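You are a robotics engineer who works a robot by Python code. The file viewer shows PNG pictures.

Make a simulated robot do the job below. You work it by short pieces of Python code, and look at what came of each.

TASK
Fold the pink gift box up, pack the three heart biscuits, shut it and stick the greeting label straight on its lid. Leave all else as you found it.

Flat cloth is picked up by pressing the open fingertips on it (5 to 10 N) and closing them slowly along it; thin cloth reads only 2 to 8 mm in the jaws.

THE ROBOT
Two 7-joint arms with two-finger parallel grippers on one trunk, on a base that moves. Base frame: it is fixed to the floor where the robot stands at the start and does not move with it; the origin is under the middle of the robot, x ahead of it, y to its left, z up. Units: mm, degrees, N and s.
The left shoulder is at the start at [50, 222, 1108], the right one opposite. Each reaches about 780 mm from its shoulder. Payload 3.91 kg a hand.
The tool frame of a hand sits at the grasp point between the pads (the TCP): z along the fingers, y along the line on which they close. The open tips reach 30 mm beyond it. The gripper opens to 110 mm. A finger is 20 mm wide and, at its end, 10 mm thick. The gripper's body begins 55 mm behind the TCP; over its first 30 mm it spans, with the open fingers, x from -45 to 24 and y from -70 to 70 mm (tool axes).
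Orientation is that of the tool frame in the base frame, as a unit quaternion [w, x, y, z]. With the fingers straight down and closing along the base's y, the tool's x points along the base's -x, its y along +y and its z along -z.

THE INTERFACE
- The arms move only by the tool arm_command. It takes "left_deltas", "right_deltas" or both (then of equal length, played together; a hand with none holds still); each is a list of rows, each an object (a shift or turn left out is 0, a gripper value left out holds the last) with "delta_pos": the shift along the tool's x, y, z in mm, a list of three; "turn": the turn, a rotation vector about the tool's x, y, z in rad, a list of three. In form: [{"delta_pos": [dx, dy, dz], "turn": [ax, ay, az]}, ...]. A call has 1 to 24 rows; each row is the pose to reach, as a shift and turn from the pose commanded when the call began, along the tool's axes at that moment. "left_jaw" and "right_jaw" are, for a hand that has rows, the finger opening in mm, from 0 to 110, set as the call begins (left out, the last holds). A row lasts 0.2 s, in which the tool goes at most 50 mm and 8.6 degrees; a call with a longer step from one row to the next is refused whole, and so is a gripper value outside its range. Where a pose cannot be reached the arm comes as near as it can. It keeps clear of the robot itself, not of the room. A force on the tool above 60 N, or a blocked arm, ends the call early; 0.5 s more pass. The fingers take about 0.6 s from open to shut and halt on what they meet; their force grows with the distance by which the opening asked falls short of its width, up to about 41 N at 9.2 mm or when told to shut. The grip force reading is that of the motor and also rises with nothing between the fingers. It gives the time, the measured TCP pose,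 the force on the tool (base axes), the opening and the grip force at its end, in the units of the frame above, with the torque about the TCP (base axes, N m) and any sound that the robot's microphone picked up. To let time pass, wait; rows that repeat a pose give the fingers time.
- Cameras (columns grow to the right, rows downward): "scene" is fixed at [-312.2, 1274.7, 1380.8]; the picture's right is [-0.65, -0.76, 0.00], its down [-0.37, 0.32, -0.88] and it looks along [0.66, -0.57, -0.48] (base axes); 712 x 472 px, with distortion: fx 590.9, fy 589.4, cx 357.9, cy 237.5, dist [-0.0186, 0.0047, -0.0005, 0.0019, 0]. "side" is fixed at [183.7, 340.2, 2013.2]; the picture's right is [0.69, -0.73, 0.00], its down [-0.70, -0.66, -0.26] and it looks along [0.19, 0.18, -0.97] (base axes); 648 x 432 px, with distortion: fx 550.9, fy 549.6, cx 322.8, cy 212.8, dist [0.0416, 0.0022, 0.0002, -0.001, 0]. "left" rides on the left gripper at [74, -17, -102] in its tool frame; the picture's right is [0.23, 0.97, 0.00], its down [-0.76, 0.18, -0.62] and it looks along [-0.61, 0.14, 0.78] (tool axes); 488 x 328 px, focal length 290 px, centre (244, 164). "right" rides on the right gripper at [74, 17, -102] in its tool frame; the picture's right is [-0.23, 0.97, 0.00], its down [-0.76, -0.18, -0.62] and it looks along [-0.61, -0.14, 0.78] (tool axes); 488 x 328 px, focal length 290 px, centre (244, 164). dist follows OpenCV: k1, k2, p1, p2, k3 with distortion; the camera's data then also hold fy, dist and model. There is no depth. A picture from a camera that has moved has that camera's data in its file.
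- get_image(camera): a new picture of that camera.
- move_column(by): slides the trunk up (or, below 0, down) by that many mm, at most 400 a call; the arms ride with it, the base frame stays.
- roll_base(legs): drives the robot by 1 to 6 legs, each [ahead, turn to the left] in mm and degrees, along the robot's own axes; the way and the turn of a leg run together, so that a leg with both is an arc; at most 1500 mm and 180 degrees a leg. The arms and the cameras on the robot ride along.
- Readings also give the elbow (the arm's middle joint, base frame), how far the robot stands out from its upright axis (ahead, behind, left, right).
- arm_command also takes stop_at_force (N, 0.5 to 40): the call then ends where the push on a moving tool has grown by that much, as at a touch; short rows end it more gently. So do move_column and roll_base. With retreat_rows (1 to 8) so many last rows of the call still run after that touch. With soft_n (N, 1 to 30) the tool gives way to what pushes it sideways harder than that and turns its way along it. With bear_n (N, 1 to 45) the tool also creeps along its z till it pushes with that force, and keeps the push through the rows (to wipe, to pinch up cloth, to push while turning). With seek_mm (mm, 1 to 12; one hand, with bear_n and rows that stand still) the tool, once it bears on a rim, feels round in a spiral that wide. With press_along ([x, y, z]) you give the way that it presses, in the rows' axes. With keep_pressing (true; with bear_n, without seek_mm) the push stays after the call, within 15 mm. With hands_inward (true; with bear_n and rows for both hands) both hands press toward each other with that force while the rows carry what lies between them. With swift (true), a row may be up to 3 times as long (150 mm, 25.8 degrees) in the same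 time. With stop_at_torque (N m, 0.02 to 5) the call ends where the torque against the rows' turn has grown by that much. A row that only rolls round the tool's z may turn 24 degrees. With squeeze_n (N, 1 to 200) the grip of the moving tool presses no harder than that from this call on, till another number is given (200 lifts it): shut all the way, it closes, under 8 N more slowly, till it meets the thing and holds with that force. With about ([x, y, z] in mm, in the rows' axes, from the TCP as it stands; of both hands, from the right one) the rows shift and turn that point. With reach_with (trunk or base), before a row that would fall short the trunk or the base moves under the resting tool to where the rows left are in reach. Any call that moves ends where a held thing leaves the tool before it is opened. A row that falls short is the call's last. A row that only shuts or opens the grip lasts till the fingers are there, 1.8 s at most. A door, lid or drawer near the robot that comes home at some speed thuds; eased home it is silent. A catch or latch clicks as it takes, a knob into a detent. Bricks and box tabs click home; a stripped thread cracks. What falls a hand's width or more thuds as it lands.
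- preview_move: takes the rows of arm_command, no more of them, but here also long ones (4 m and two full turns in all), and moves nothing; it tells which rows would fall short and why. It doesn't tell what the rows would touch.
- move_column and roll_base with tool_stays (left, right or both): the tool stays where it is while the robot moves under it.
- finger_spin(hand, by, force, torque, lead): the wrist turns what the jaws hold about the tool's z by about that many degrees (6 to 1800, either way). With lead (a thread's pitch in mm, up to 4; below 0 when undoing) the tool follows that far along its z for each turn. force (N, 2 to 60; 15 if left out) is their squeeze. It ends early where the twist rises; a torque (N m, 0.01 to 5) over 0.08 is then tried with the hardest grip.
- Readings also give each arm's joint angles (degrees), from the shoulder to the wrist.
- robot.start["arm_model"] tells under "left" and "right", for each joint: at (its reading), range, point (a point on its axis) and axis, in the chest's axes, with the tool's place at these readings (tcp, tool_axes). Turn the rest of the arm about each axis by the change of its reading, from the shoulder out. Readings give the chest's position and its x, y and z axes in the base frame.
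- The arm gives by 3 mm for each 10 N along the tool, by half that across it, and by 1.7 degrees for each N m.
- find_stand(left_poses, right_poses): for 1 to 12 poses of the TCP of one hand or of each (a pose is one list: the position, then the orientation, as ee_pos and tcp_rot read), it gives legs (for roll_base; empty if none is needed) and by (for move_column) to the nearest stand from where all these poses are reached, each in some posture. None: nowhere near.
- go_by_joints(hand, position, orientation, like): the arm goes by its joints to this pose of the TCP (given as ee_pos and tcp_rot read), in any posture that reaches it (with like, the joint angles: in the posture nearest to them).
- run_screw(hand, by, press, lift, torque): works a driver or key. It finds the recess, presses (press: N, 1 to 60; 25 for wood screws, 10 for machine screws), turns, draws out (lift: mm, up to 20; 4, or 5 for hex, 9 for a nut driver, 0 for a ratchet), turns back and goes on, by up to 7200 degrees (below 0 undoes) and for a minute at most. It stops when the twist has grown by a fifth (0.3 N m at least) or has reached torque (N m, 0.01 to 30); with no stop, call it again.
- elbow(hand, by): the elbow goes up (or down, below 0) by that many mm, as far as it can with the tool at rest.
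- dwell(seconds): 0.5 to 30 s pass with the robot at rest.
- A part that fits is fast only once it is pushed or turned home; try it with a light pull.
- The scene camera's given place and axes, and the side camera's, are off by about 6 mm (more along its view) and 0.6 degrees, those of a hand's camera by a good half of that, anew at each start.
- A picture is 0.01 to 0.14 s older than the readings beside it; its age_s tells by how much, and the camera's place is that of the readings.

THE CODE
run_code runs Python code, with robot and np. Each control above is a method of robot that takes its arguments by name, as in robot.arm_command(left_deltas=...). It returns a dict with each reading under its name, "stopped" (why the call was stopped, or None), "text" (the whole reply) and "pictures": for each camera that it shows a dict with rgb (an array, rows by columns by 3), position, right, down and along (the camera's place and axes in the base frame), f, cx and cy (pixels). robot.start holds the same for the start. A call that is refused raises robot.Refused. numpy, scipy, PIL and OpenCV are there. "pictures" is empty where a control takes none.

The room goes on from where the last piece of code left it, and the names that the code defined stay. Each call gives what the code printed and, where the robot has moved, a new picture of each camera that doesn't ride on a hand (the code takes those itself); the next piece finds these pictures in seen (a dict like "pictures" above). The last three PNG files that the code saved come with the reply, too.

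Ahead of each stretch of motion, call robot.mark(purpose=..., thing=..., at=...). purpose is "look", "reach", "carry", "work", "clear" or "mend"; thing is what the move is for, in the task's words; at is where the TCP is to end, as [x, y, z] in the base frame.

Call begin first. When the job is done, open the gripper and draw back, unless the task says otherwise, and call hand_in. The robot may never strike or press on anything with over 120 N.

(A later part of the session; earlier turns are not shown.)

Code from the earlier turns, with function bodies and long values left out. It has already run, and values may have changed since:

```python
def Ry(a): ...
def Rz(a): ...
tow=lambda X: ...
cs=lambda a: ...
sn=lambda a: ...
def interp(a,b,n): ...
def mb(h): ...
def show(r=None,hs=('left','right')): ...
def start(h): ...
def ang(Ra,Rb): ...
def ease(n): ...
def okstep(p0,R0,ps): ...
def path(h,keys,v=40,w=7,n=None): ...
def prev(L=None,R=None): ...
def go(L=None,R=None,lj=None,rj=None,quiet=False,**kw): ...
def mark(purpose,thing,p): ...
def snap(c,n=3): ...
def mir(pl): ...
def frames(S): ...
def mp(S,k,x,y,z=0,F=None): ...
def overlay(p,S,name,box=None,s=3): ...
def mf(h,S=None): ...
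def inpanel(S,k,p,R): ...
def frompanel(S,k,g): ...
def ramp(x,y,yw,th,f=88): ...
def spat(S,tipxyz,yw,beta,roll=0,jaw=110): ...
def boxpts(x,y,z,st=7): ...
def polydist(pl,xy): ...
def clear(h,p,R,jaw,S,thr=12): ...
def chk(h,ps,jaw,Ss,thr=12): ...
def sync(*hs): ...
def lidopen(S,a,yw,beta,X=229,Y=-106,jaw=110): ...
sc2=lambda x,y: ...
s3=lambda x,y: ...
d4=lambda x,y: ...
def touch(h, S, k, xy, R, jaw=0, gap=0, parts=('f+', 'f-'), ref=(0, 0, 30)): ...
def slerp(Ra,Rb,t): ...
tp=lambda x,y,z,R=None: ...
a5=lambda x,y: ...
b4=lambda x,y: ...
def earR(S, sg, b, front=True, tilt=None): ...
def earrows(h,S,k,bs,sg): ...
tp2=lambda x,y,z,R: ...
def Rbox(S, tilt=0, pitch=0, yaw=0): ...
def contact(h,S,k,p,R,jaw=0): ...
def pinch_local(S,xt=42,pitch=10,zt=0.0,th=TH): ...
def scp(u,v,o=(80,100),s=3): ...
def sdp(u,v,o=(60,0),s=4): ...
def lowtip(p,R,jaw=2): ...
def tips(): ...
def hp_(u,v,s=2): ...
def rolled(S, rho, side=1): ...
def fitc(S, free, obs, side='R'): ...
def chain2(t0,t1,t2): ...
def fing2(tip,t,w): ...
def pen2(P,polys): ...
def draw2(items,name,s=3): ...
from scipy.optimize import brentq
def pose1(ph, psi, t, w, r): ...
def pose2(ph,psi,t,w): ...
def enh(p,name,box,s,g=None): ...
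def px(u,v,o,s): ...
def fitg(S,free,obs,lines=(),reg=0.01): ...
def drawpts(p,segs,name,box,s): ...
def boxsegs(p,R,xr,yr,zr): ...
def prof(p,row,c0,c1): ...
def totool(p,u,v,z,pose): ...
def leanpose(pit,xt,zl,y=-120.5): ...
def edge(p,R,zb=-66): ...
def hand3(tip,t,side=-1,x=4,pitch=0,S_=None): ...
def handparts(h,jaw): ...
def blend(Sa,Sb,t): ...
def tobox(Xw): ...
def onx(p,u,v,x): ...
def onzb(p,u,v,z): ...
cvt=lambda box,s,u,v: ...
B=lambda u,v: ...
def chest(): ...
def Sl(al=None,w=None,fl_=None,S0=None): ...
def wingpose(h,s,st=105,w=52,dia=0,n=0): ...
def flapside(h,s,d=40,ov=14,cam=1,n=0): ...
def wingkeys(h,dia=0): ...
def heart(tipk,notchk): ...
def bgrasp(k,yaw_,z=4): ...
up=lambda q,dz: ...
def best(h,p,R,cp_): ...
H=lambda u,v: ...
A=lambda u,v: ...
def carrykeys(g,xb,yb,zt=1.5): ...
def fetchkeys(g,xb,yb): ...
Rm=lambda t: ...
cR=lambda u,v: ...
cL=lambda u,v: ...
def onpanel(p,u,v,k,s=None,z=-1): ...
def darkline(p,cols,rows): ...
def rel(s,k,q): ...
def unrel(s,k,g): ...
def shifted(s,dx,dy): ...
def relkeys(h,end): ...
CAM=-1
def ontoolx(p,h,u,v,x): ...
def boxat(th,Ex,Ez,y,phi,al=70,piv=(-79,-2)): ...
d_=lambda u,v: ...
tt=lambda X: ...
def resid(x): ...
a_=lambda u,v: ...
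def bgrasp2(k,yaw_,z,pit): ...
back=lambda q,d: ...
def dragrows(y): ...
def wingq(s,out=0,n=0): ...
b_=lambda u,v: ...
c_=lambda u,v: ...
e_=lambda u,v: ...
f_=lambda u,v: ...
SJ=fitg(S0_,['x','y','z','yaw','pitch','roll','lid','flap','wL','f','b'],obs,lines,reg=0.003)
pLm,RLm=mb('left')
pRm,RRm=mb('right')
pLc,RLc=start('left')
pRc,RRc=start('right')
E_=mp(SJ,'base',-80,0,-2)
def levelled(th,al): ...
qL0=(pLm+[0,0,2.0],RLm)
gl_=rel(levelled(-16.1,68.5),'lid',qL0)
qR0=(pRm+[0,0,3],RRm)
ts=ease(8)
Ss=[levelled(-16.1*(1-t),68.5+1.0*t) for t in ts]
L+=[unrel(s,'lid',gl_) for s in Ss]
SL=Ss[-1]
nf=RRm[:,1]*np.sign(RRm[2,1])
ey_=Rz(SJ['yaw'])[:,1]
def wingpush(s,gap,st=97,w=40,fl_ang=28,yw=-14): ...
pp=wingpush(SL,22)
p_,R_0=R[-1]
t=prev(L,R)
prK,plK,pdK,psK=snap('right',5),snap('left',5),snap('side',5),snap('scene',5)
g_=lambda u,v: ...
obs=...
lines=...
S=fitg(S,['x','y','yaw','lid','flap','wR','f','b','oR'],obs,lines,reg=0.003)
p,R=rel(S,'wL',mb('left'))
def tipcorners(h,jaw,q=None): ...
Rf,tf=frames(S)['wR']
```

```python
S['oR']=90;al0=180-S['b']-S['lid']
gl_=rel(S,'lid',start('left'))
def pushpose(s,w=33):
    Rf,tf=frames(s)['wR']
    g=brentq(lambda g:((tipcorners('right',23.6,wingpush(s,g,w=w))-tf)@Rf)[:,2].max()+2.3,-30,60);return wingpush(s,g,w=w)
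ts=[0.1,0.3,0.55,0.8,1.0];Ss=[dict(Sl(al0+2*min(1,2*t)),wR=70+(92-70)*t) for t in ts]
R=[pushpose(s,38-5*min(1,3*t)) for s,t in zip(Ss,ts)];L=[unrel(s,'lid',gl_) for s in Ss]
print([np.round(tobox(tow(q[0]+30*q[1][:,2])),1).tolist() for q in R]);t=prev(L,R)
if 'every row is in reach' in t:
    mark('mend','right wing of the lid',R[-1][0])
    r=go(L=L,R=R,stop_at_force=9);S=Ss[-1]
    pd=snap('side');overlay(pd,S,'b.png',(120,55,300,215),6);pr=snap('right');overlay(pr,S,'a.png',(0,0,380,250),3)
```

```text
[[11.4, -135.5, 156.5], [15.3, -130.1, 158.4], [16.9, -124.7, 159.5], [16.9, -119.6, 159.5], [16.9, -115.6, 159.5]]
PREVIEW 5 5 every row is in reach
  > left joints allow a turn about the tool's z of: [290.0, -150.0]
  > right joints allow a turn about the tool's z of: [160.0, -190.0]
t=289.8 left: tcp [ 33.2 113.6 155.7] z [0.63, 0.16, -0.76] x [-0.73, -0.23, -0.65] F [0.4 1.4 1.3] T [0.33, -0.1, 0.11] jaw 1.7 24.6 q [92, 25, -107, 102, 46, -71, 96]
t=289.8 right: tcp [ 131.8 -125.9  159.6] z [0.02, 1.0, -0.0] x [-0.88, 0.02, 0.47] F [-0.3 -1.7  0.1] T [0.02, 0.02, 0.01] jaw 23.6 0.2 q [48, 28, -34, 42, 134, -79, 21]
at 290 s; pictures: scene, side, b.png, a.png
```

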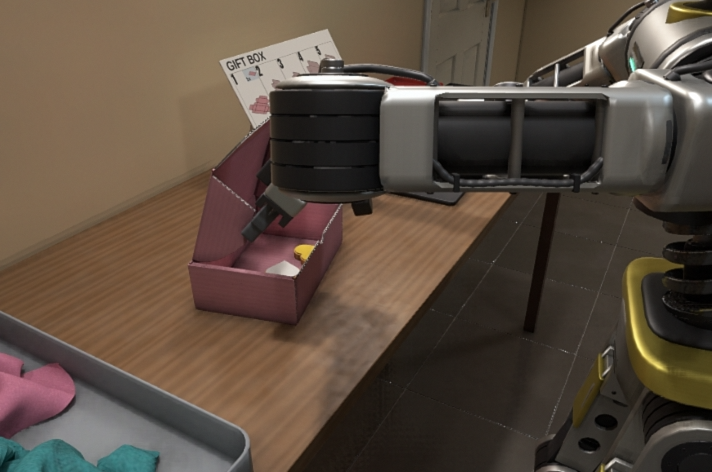

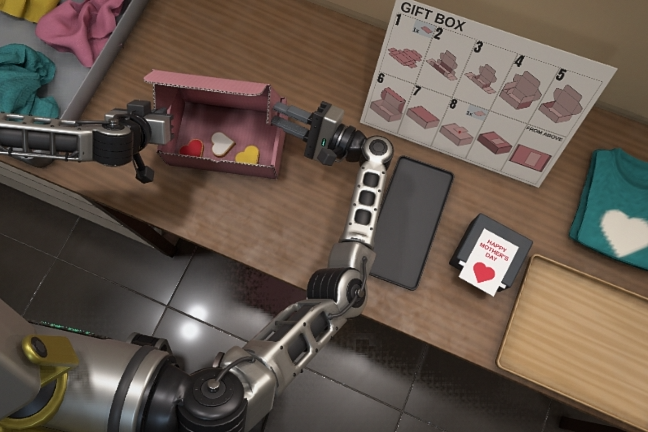

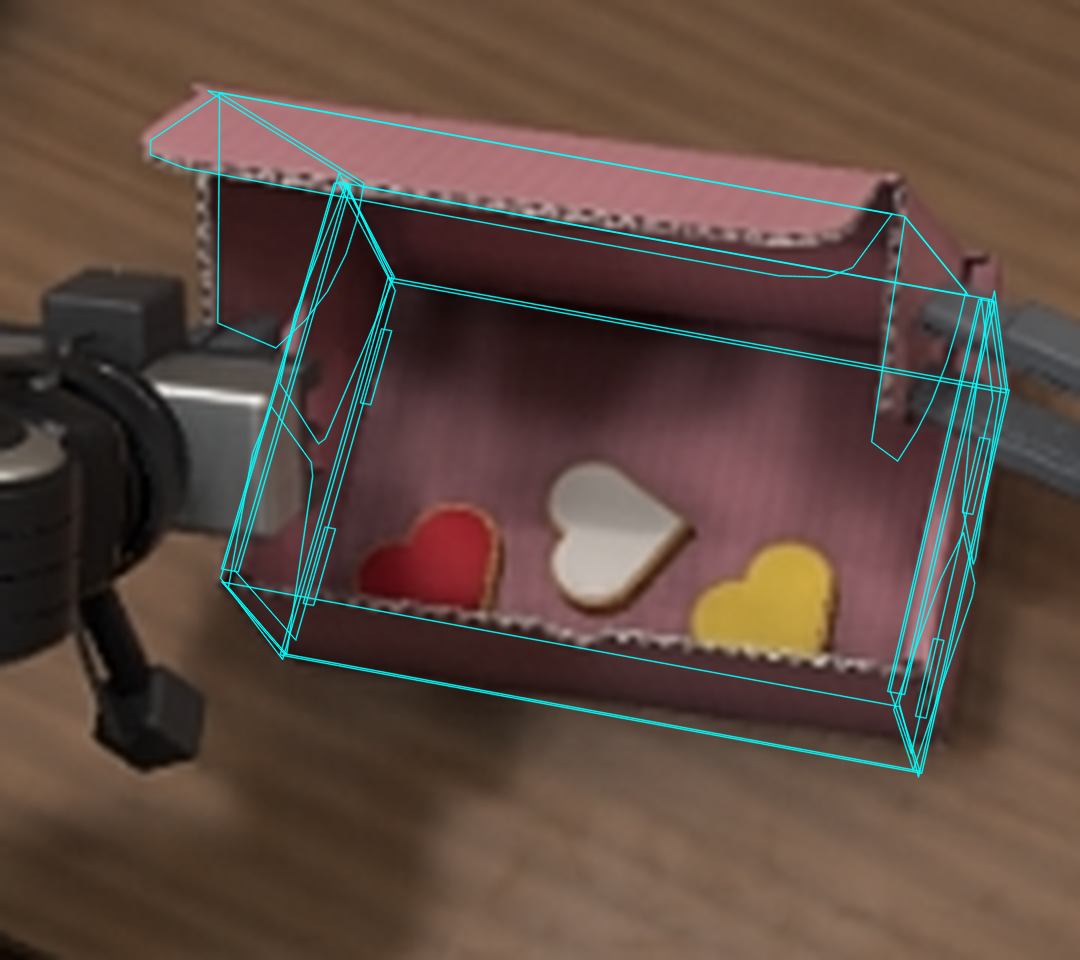

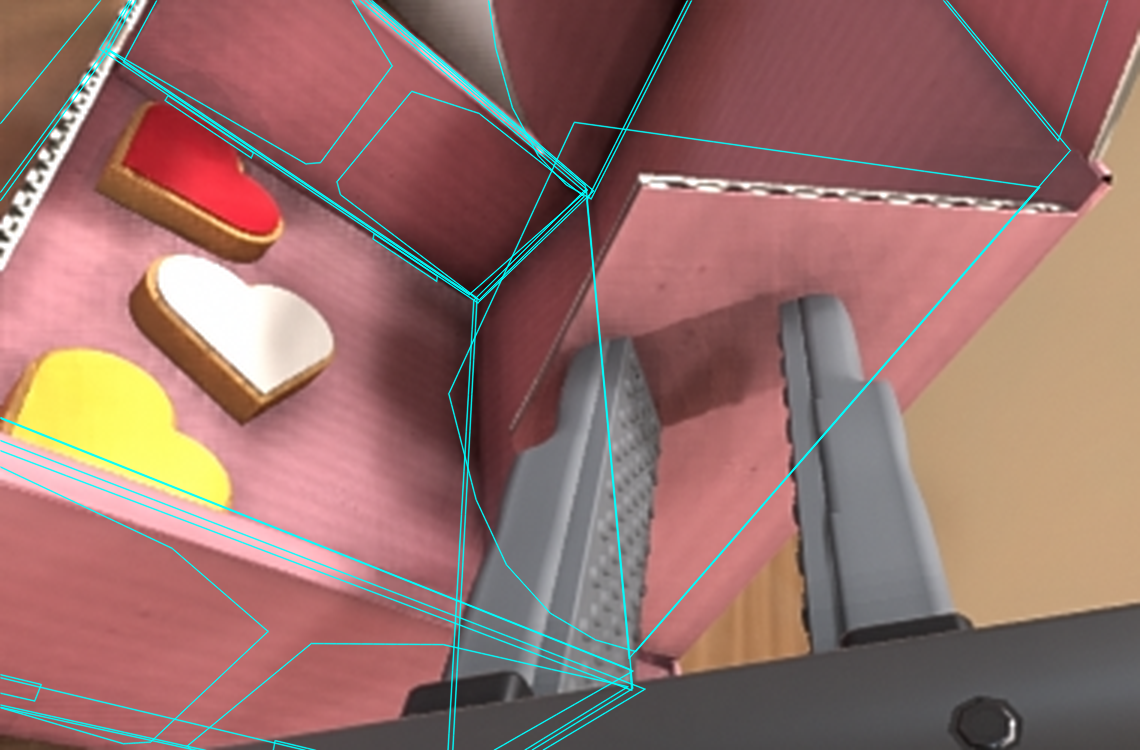

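```python
prK,plK,pdK,psK=snap('right',5),snap('left',5),snap('side',5),snap('scene',5)
h_=lambda u,v:cvt((0,0),3,u,v)
obs=[(prK,'wR',(280.5,-181.5,-1),h_(640,179)),(prK,'wR',(225,-181.5,-1),h_(511,430)),(prK,'lid',(312,-112,-1),h_(1106,178)),(prK,'wR',(304,-112,-1),h_(1076,209)),(prK,'oR',(80.3,-202.5,-1),h_(679,668)),
(pdK,'lid',(312,112,-2),g_(194,86)),(pdK,'lid',(312,-112,-2),g_(903,175)),(pdK,'wR',(280.5,-181.5,-1),g_(886,410)),(pdK,'oR',(-80.3,-122,-2),g_(946,742)),(pdK,'oR',(80.3,-202.5,-2),g_(996,256))]
lines=[(pdK,'flap',(384,-90,-1),(384,90,-1),g_(500,205)),(prK,'f',(-157,-121,-1),(-157,121,-1),h_(60,140)),(pdK,'f',(-157,-121,-1),(-157,121,-1),g_(750,650)),(pdK,'f',(-157,-121,-1),(-157,121,-1),g_(400,607)),(prK,'sR',(-76,-208.5,-2),(76,-208.5,-2),h_(100,467)),(prK,'sR',(-76,-201,-2),(76,-201,-2),h_(100,521)),(prK,'base',(78,-121,0),(78,121,0),h_(480,400)),(pdK,'wL',(305,112,-1),(280.5,181.5,-1),g_(205,280))]
S=fitg(S,['x','y','yaw','lid','flap','wR','wL','f','b','oR'],obs,lines,reg=0.003);print('alpha',180-S['b']-S['lid'])
p,R=rel(S,'wL',mb('left'));print('left tip in wing',p+30*R[:,2],np.round(R,2).tolist(),start('left')[0]-mb('left')[0])
Rf,tf=frames(S)['wR'];print(np.round((tipcorners('right',23.6)-tf)@Rf-[157.5,-112,0],1)[3:6])
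for x,y in((161,124),(168,139),(182,155),(200,168)): print(tobox(tow(mp(S,'wR',x,-y,-2.3))),tobox(tow(mp(S,'wL',x,y,-2.3))))
print('right wall inner top',tobox(tow(mp(S,'sR',50,-209,-2))))
overlay(prK,S,'a.png',(0,0,380,250),3);overlay(plK,S,'b.png',(150,0,350,200),5);overlay(psK,S,'c.png',(180,130,360,335),5)
```

```text
{'x': 94.9, 'y': 15.6, 'yaw': 16.6, 'lid': 12.3, 'flap': 29.6, 'wR': 88.0, 'wL': 90.7, 'f': 89.0, 'b': 94.1, 'oR': 88.2} res [1.5 4.7 3.3 6.4 6.9 0.4 0.8 1.5 1.1 0.4] [-0.  -0.1  0.1  0.3 -0.5  3.7  2.4  0. ]
alpha 73.56763471490584
left tip in wing [234.8 177.9  -0.5] [[-0.41, -0.03, -0.91], [0.91, -0.01, -0.41], [0.0, -1.0, 0.03]] [ 0.3 -0.3 -2.2]
[[ 96.8 -58.   -0.3]
 [ 92.5 -62.1   0.7]
 [ 90.  -66.1  -2.4]]
[  60.9 -113.7   77.3] [ 60.9 113.2  77.3]
[  44.6 -114.2   79.7] [ 44.5 113.   79.7]
[  25.3 -114.8   88.7] [ 25.2 112.8  88.6]
[   7.7 -115.3  102.2] [  7.6 112.6 102.2]
right wall inner top [  50.  -117.5   80.2]
at 290 s; pictures: a.png, b.png, c.png
```

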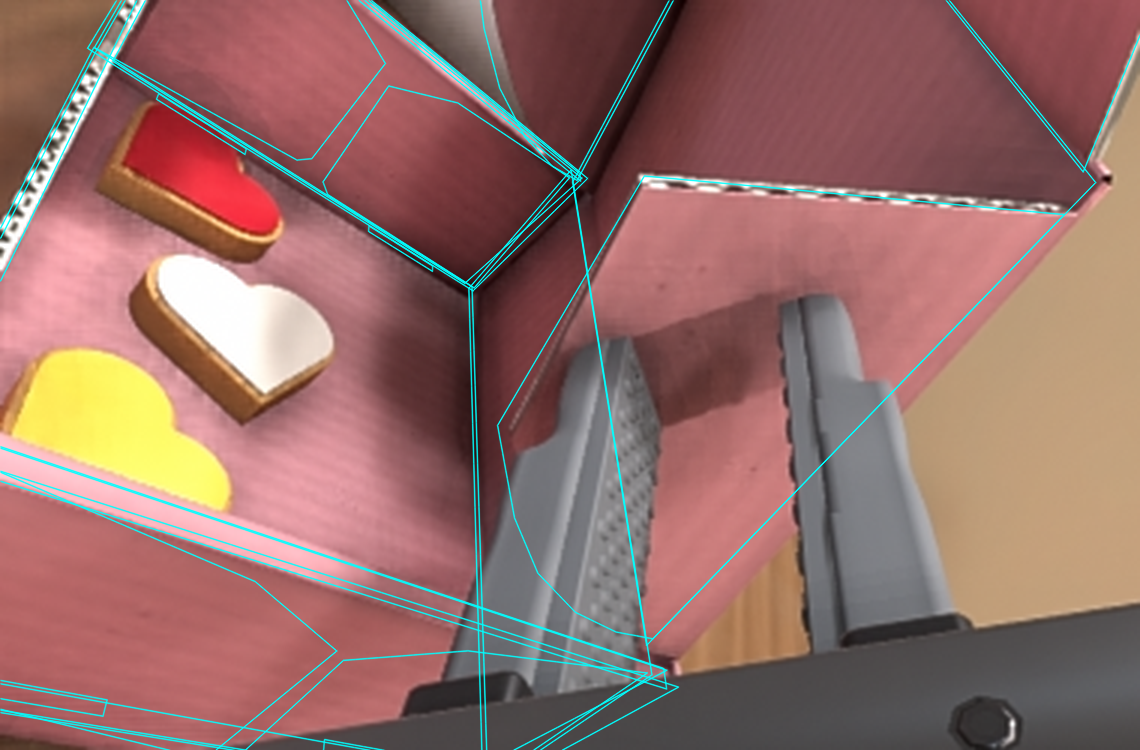

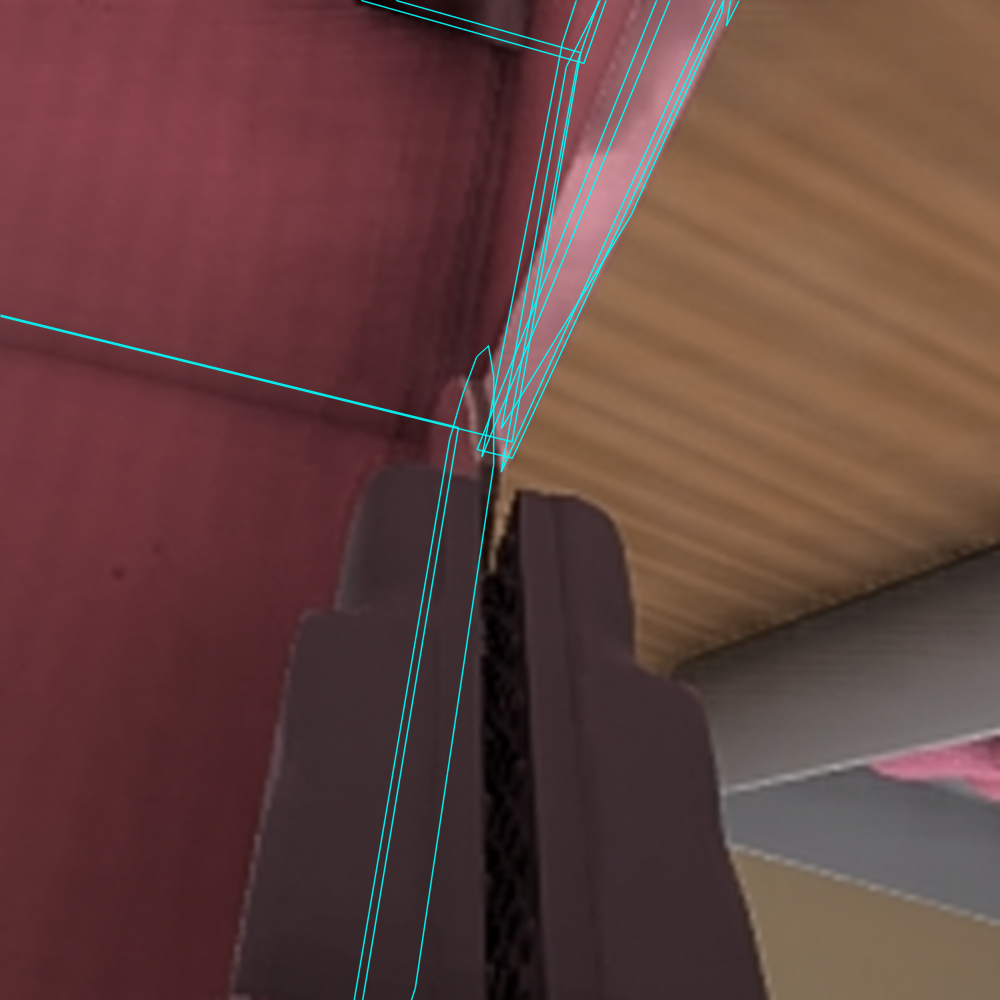

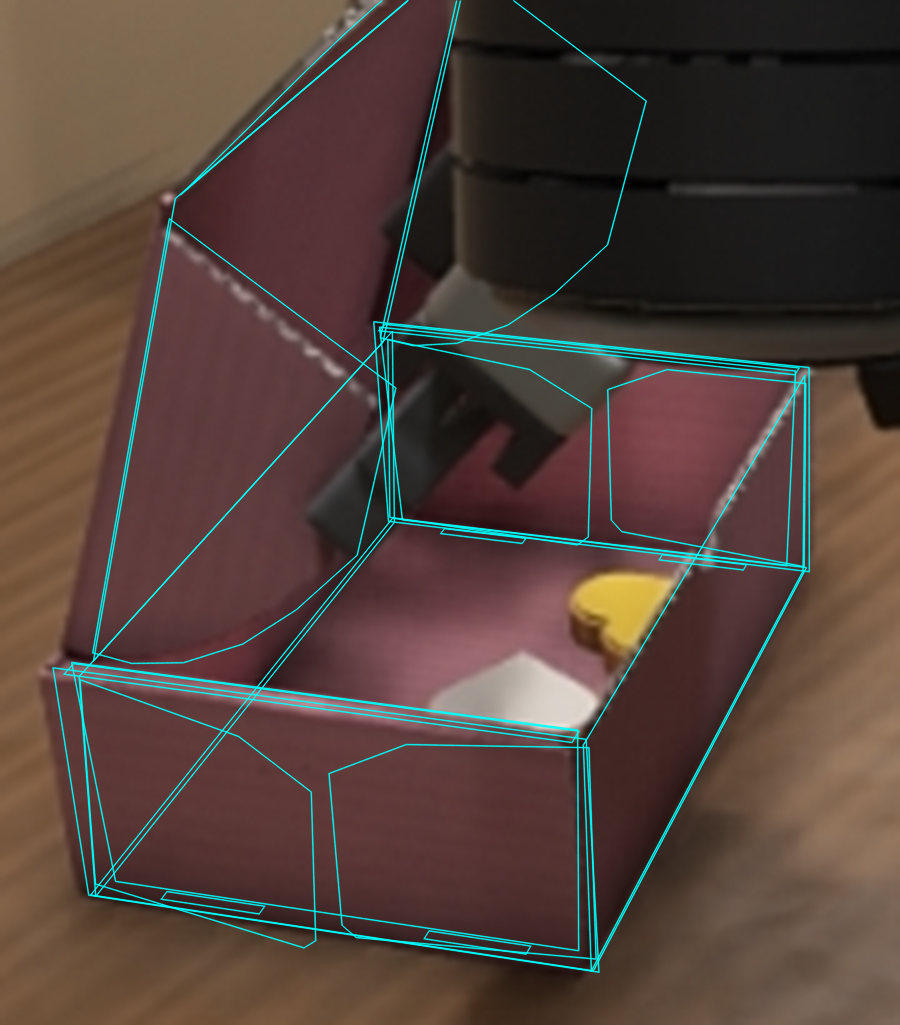

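```python
i_=lambda u,v:cvt((180,130),5,u,v);j_=lambda u,v:cvt((150,0),5,u,v)
obs2=obs+[(psK,'lid',(312,112,-1),i_(167,199)),(psK,'oL',(80.3,202.5,-2),i_(40,672)),(psK,'oL',(80.3,122,-2),i_(80,897)),(psK,'oL',(-80.3,122,-2),i_(592,980)),(psK,'oL',(-80.3,202.5,-2),i_(590,752)),(psK,'oR',(-80.3,-202.5,-1),i_(808,370))]
lines2=lines+[(plK,'b',(157.5,-121,0),(157.5,121,0),j_(200,388)),(plK,'sL',(-76,208.5,-2),(76,208.5,-2),j_(560,195)),(plK,'sL',(-76,201,-2),(76,201,-2),j_(640,170))]
S=fitg(dict(S,b=90),['x','y','z','roll','pitch','yaw','lid','flap','wR','wL','f','b','oR','oL'],obs2,lines2,reg=0.02);print('alpha',180-S['b']-S['lid'])
p,R=rel(S,'wL',mb('left'));print('left tip in wing',p+30*R[:,2],np.round(R,2).tolist(),start('left')[0]-mb('left')[0])
Rf,tf=frames(S)['wR'];print(np.round((tipcorners('right',23.6)-tf)@Rf-[157.5,-112,0],1)[3:6])
inb=lambda X,s=None:frames(s or S)['base'][0].T@(X-frames(s or S)['base'][1])
for x,y in((161,124),(168,139),(182,155),(200,168)): print(inb(mp(S,'wR',x,-y,-2.3)),inb(mp(S,'wL',x,y,-2.3)))
print('wall inner tops',inb(mp(S,'sR',50,-209,-2)),inb(mp(S,'sL',50,209,-2)),'corners z',[round(mp(S,'base',x,y,0)[2],1) for x in(-80,80) for y in(122,-122)])
overlay(prK,S,'a.png',(0,0,380,250),3);overlay(plK,S,'b.png',(150,0,350,200),5)
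```

```text
{'x': 97.2, 'y': 13.6, 'z': -0.8, 'roll': -0.6, 'pitch': -1.9, 'yaw': 16.3, 'lid': 17.3, 'flap': 27.2, 'wR': 90.4, 'wL': 88.9, 'f': 89.9, 'b': 89.4, 'oR': 90.2, 'oL': 89.7} res [1.3 0.3 0.6 3.1 4.2 0.6 0.7 0.5 0.4 0.9 0.8 2.9 1.6 0.6 0.9 0.9] [ 0.  -0.2  0.5  0.7 -0.5  4.4  0.5  0.  -0.3  0.1  0.1]
alpha 73.27361260911151
left tip in wing [238.4 180.8   0.5] [[-0.37, -0.02, -0.93], [0.93, 0.02, -0.37], [0.03, -1.0, 0.01]] [ 0.3 -0.3 -2.2]
[[ 97.5 -59.8  -1.8]
 [ 93.3 -64.1  -0.9]
 [ 90.9 -68.   -4.2]]
[  67.3 -113.2   77.4] [ 67.3 113.5  77.4]
[  50.9 -113.1   79.8] [ 50.9 113.8  79.8]
[  31.6 -113.    88.6] [ 31.6 114.2  88.6]
[  13.9 -112.9  102.1] [ 14.  114.4 102.1]
wall inner tops [  50.  -114.7   80. ] [ 50.  115.4  80. ] corners z [np.float64(-4.8), np.float64(-2.2), np.float64(0.7), np.float64(3.2)]
at 290 s; pictures: a.png, b.png
```

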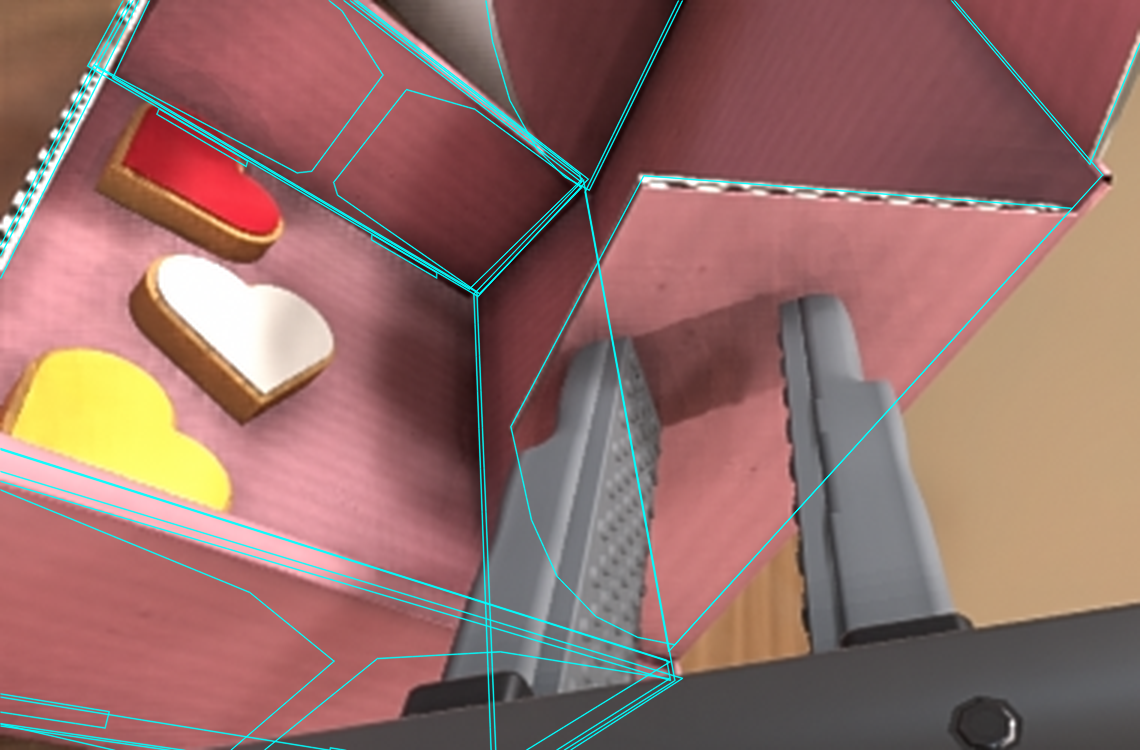

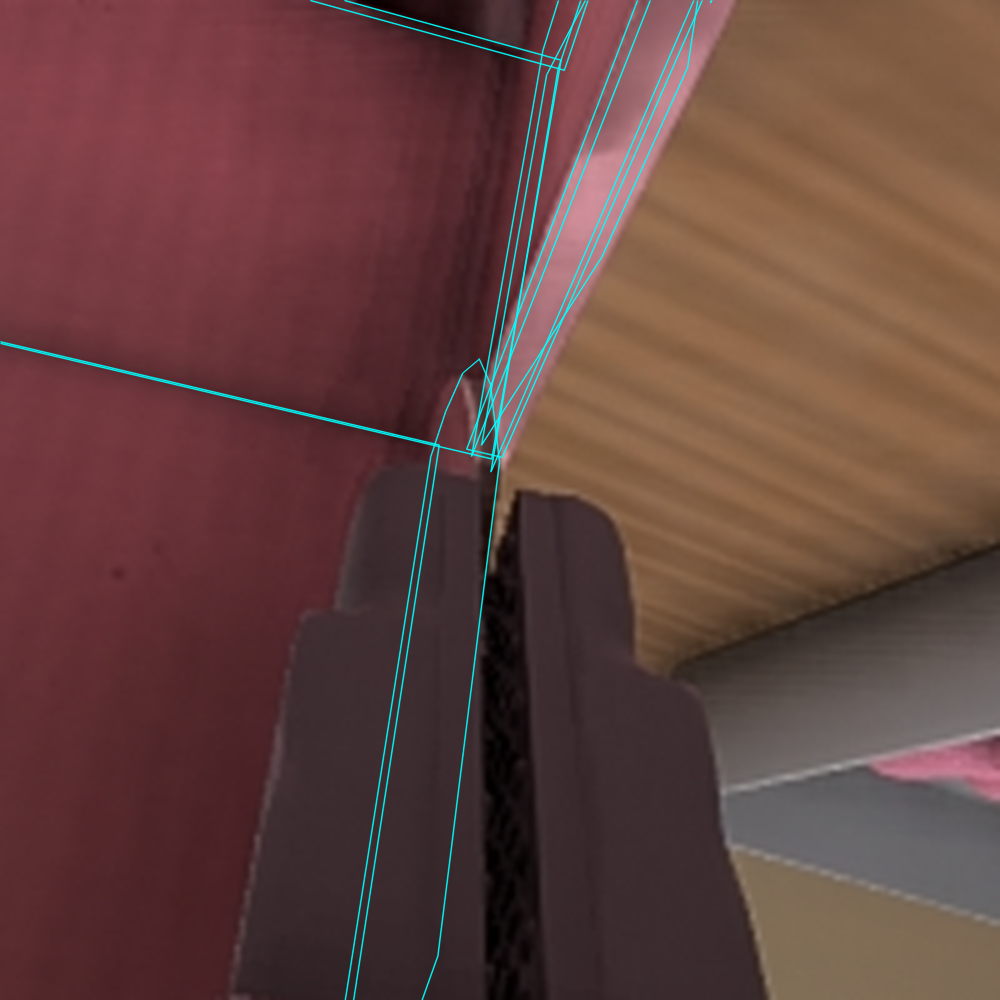

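```python
Sold=dict(S,x=90.1,y=12.9,z=0,yaw=12.8,pitch=0,roll=0,b=90.4)
pRc,RRc=start('right');cl_=np.array([10,-17.8,30]);cw=pRc+RRc@cl_
cp_l=rel(S,'lid',(cw,np.eye(3)))[0];print(cp_l)
ts=ease(8);L=[];R=[];Ss=[]
for t in ts:
    sL=shifted(Sl(71.9+(52-71.9)*t,S0=Sold),4*t,0);L.append(unrel(sL,'lid',gl_))
    s={k:S[k]+(sL[k]-S[k])*t for k in S};s['lid']=180-s['b']-(73.3+(52-73.3)*t);Ss.append(s)
    c=unrel(s,'lid',(cp_l+[0,1.2*min(1,3*t),0],np.eye(3)))[0];R.append((c-RRc@cl_,RRc))
print(okstep(*start('left'),L),L[0][0]-start('left')[0],R[0][0]-pRc,R[-1][0]-pRc,L[-1][0]-start('left')[0]);chk('left',L[-1:],2,Ss[-1],9);chk('right',R[-1:],23.6,Ss[-1],9);t=prev(L,R)
if 'every row is in reach' in t:
    mark('work','lid of the gift box',L[-1][0])
    r=go(L=L,R=R,stop_at_force=9);S=Ss[-1]
    pd=snap('side');overlay(pd,S,'b.png',(120,55,300,215),6);pr=snap('right');overlay(pr,S,'a.png',(0,0,380,250),3);ps=snap('scene');overlay(ps,S,'c.png',(180,130,360,335),5)
```

```text
[ 250.9 -111.5   63.2]
True [-1.8 -0.5 -3.2] [-2.8 -0.5 -2.7] [-25.5  -4.6 -36.9] [-14.9  -3.4 -42.5]
left 0 [('f+', 'wL', 0), ('f+', 'oL', 7), ('f+', 'sL', 7), ('f+', 'iL', 7), ('f-', 'wL', 2)]
right 0 [('f+', 'wR', 1), ('f-', 'wR', -1)]
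PREVIEW 8 8 every row is in reach
  > left joints allow a turn about the tool's z of: [320.0, -130.0]
  > right joints allow a turn about the tool's z of: [160.0, -190.0]
t=292.8 left: tcp [ 19.  109.8 111.7] z [0.85, 0.2, -0.49] x [-0.46, -0.17, -0.87] F [-0.9 -0.   2.6] T [0.11, -0.14, -0.01] jaw 1.7 24.6 q [83, 23, -116, 107, 12, -79, 116]
t=292.8 right: tcp [ 105.6 -131.8  123.1] z [0.02, 1.0, -0.0] x [-0.88, 0.02, 0.47] F [-0.6 -1.5  0.4] T [-0.05, 0.02, 0.02] jaw 24.0 0.2 q [42, 30, -35, 48, 137, -77, 17]
at 293 s; pictures: scene, side, b.png, a.png, c.png
```

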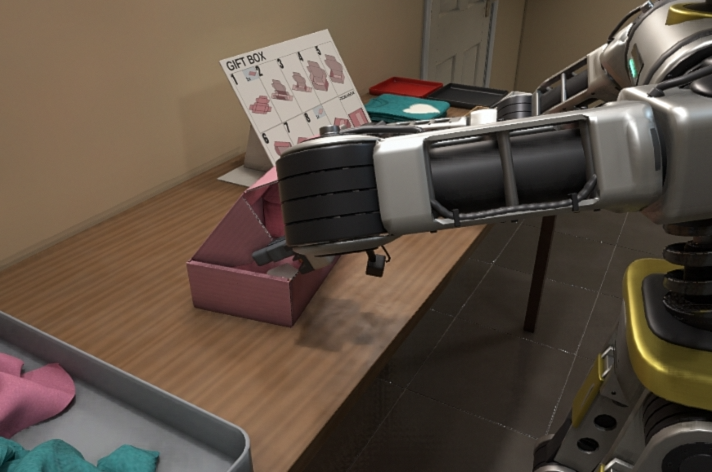

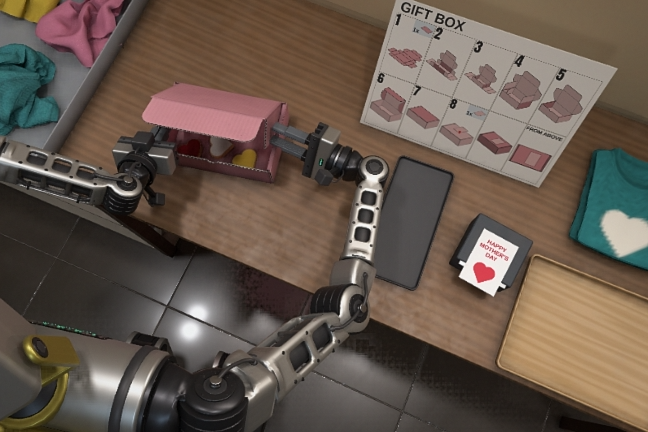

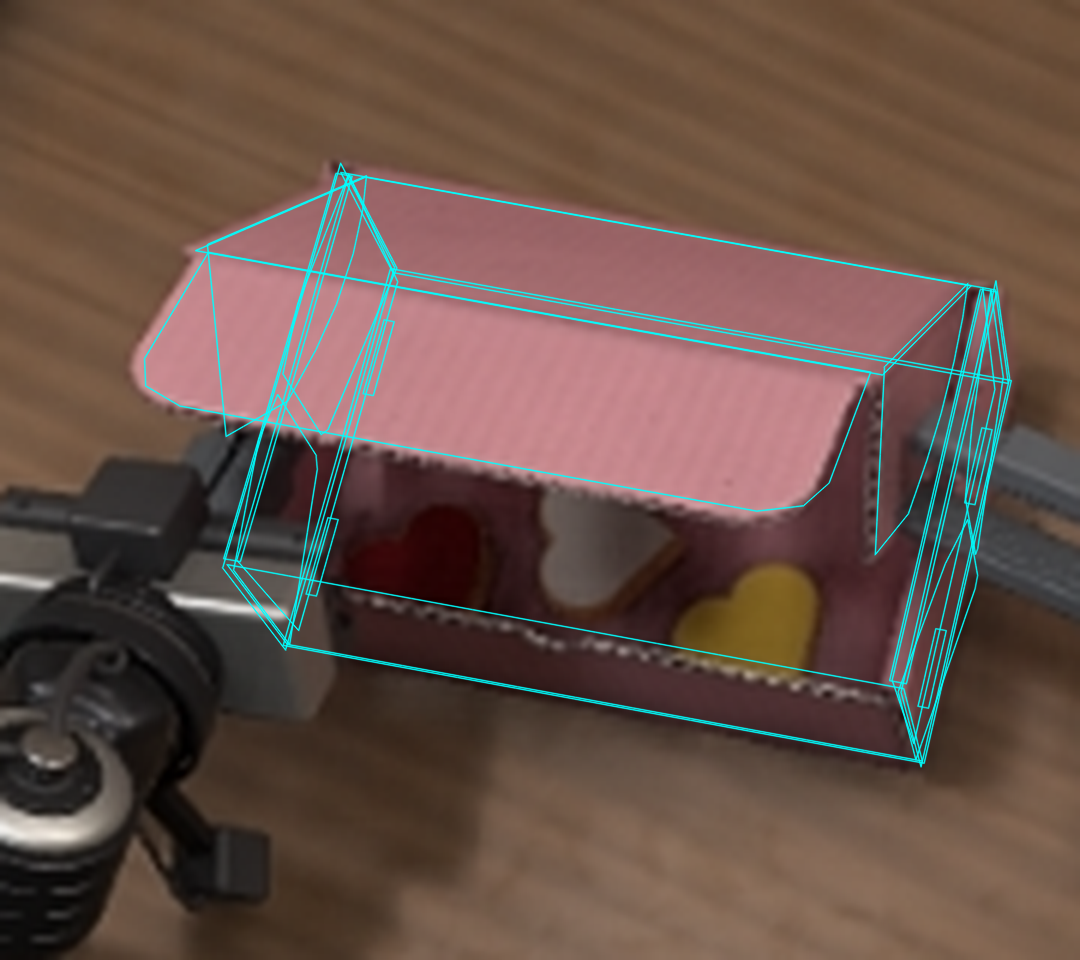

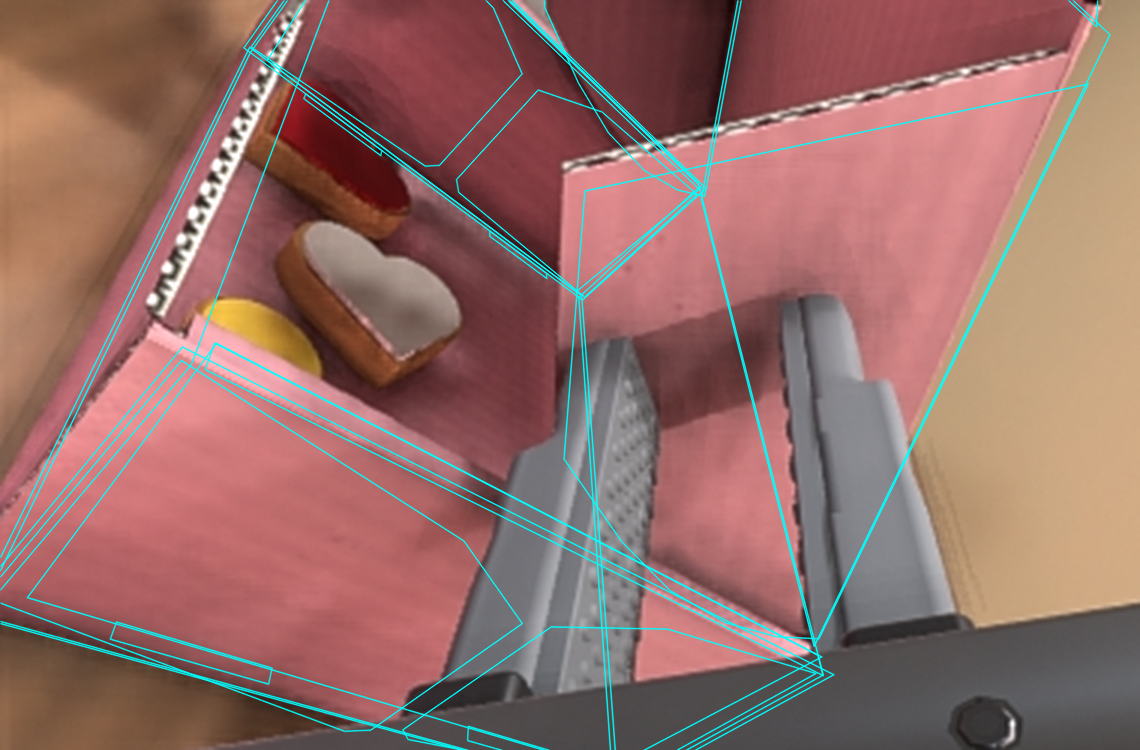

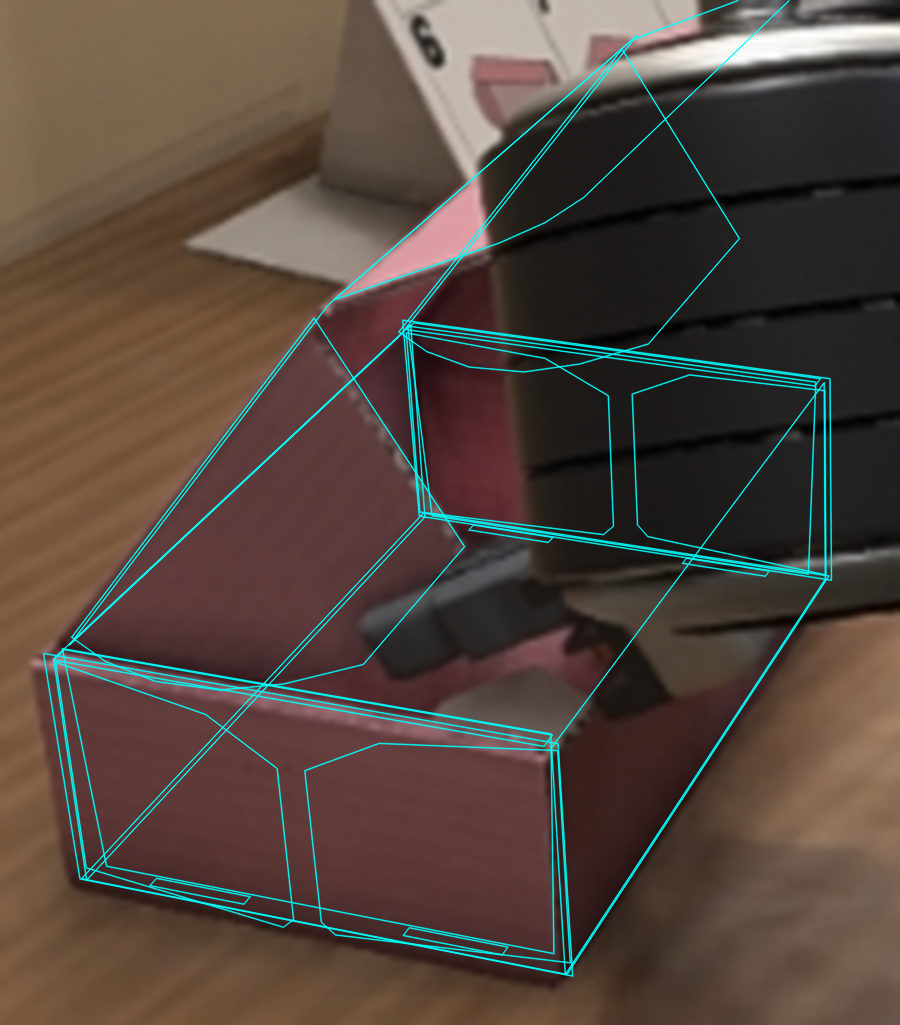

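```python
obs=[(pr,'wR',(280.5,-181.5,-1),h_(564,167)),(pr,'wR',(304,-112,-1),h_(1066,52)),(pr,'oR',(-80.3,-202.5,-2),h_(147,335)),(pr,'f',(-157,-121,-1),h_(155,307)),
(pd,'lid',(312,112,-2),g_(186,248)),(pd,'lid',(312,-112,-2),g_(872,378)),(pd,'wR',(280.5,-181.5,-1),g_(870,560)),(pd,'oR',(-80.3,-122,-2),g_(916,772)),(pd,'oL',(80.3,202.5,-2),g_(326,166)),
(ps,'lid',(312,112,-1),i_(325,308)),(ps,'oL',(80.3,202.5,-2),i_(32,660)),(ps,'oL',(80.3,122,-2),i_(72,887)),(ps,'oL',(-80.3,122,-2),i_(560,988)),(ps,'oL',(-80.3,202.5,-2),i_(548,758))]
lines=[(pd,'flap',(384,-90,-1),(384,90,-1),g_(500,473)),(pr,'f',(-157,-121,-1),(-157,121,-1),h_(270,70)),(pd,'f',(-157,-121,-1),(-157,121,-1),g_(750,672)),(pr,'sR',(-76,-208.5,-2),(76,-208.5,-2),h_(400,423)),(pr,'lid',(160,-112,-2),(312,-112,-2),h_(960,315))]
S=fitg(S,['x','y','yaw','lid','flap','wR','f'],obs,lines,reg=0.02);print('alpha',180-S['b']-S['lid'])
FP=dict(d=44,ov=14,cam=CAM);pre=flapside('right',S,d=44,ov=-16,cam=CAM)
pRc,RRc=start('right');ey_=Rz(S['yaw'])[:,1]
R=path('right',[(pRc-16*ey_+[0,0,4],RRc,12),((pRc+pre[0])/2-14*ey_,slerp(RRc,pre[1],0.5),30),(*pre,25)]);chk('right',R[1:],24,dict(S,wR=84),7);t=prev(None,R)
if 'every row is in reach' in t:
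    mark('reach','front flap of the lid',pre[0])
    r=go(R=R,quiet=True);show(r)
    pd=snap('side');overlay(pd,S,'b.png',(120,55,300,215),6);pr=snap('right');overlay(pr,S,'a.png',(60,0,380,250),3)
```

```text
{'x': 90.6, 'y': 16.1, 'yaw': 11.9, 'lid': 37.5, 'flap': 28.6, 'wR': 88.4, 'f': 89.5} res [0.6 3.  6.6 5.  0.8 0.4 0.8 1.  0.8 0.9 1.3 0.7 1.3 1.1] [-0.  -0.4  0.5  3.7  1.1]
alpha 52.137290624568024
PREVIEW 0 7 every row is in reach
  > right joints allow a turn about the tool's z of: [150.0, -210.0]
  > right joints allow a turn about the tool's z of: [150.0, -210.0]
t=294.7 left: tcp [ 18.9 109.9 111.6] z [0.85, 0.2, -0.49] x [-0.46, -0.17, -0.87] F [-0.   0.2  2.4] T [0.16, -0.2, -0.01] jaw 1.7 24.2 q [83, 23, -116, 107, 12, -79, 116]
t=294.7 right: tcp [  66.7 -145.6  217.5] z [-0.21, 0.98, -0.0] x [-0.9, -0.19, 0.4] F [-0.2  0.2  0.1] T [-0.02, 0.02, -0.01] jaw 24.0 0.0 q [46, 38, -35, 63, 139, -84, 26]
at 295 s; pictures: scene, side, b.png, a.png
```

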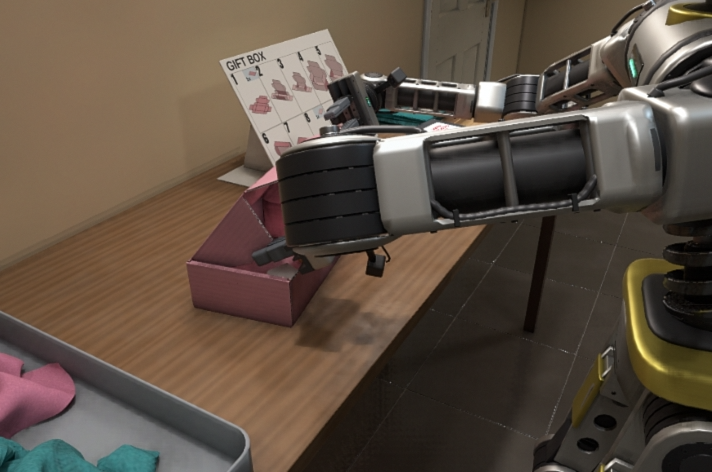

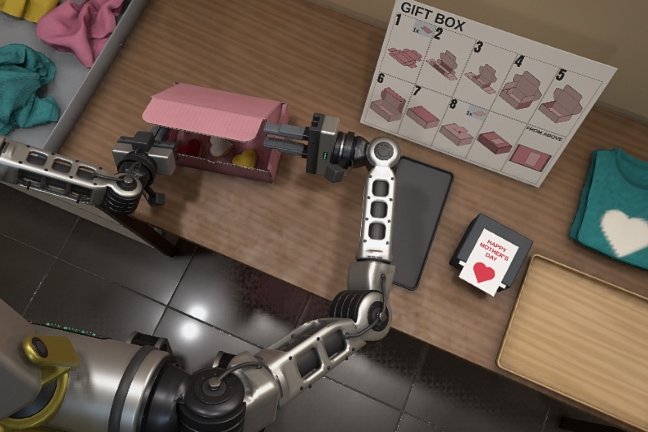

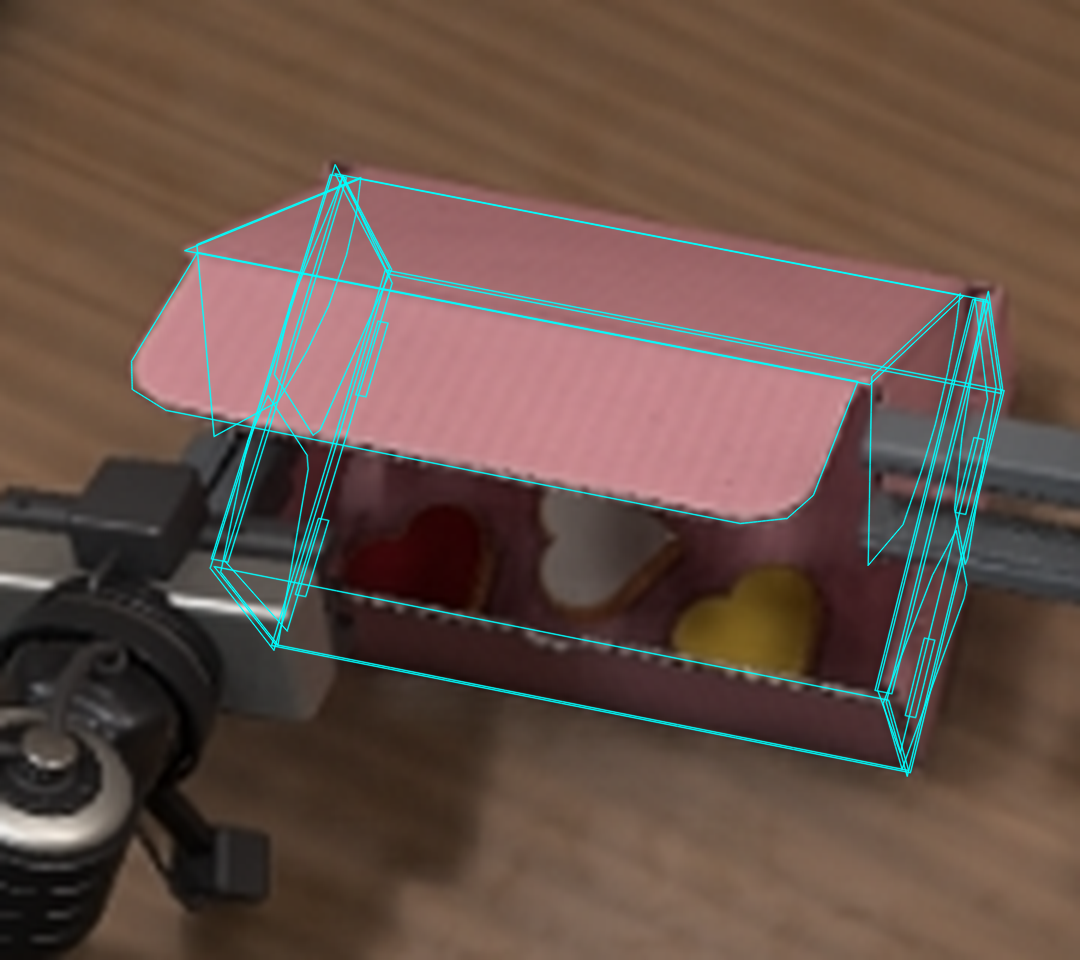

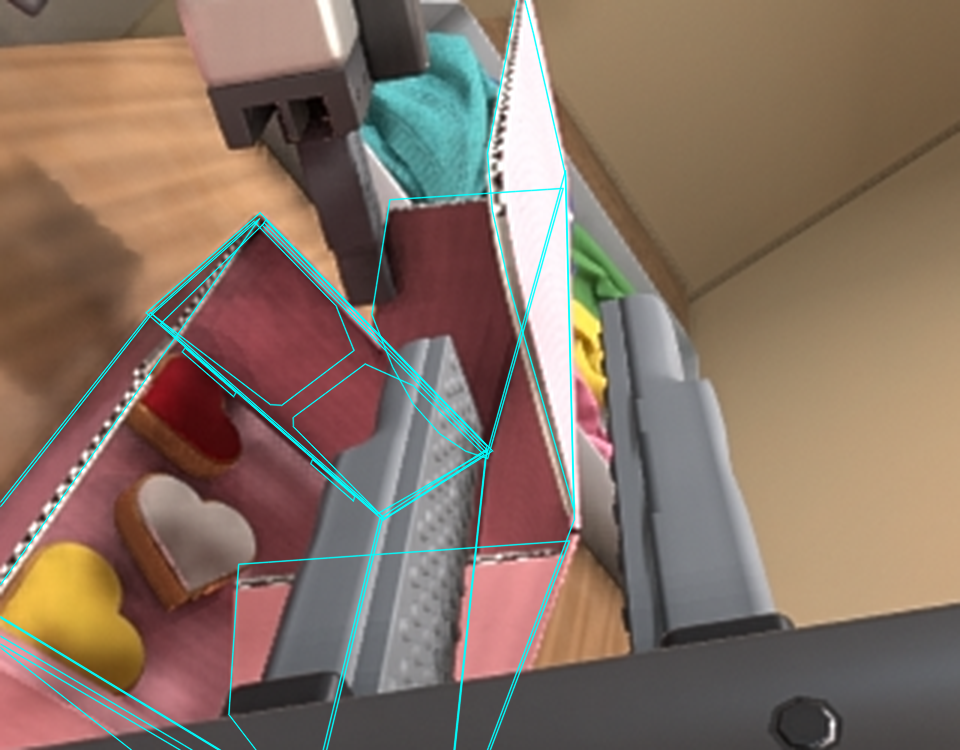

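```python
gF=flapside('right',S,n=-0.3,**FP)
R=path('right',[(*gF,14)])
r=go(R=R,quiet=True)
r=go(R=[gF],rj=0,squeeze_n=200,quiet=True);show(None)
prQ,pdQ,psQ,plQ=snap('right',5),snap('side',5),snap('scene',5),snap('left',5)
enh(prQ,'a.png',(30,0,330,250),4,0.8);enh(plQ,'b.png',(0,0,488,250),2,0.7);enh(pdQ,'c.png',(130,70,300,195),7,0.8)
```

```text
> right joints allow a turn about the tool's z of: [150.0, -210.0]
  > right joints allow a turn about the tool's z of: [150.0, -210.0]
t=297.0 left: tcp [ 18.9 109.4 111.7] z [0.85, 0.2, -0.49] x [-0.47, -0.17, -0.87] F [ 0.2 -1.6  2.8] T [0.09, -0.15, -0.04] jaw 1.7 24.2 q [83, 23, -116, 107, 12, -79, 116]
t=297.0 right: tcp [  61.  -116.6  218.5] z [-0.21, 0.98, -0.01] x [-0.9, -0.19, 0.4] F [0.2 1.7 0.8] T [-0.0, 0.09, 0.04] jaw 2.2 41.2 q [45, 36, -36, 66, 138, -80, 28]
at 297 s; pictures: scene, side, a.png, b.png, c.png
```

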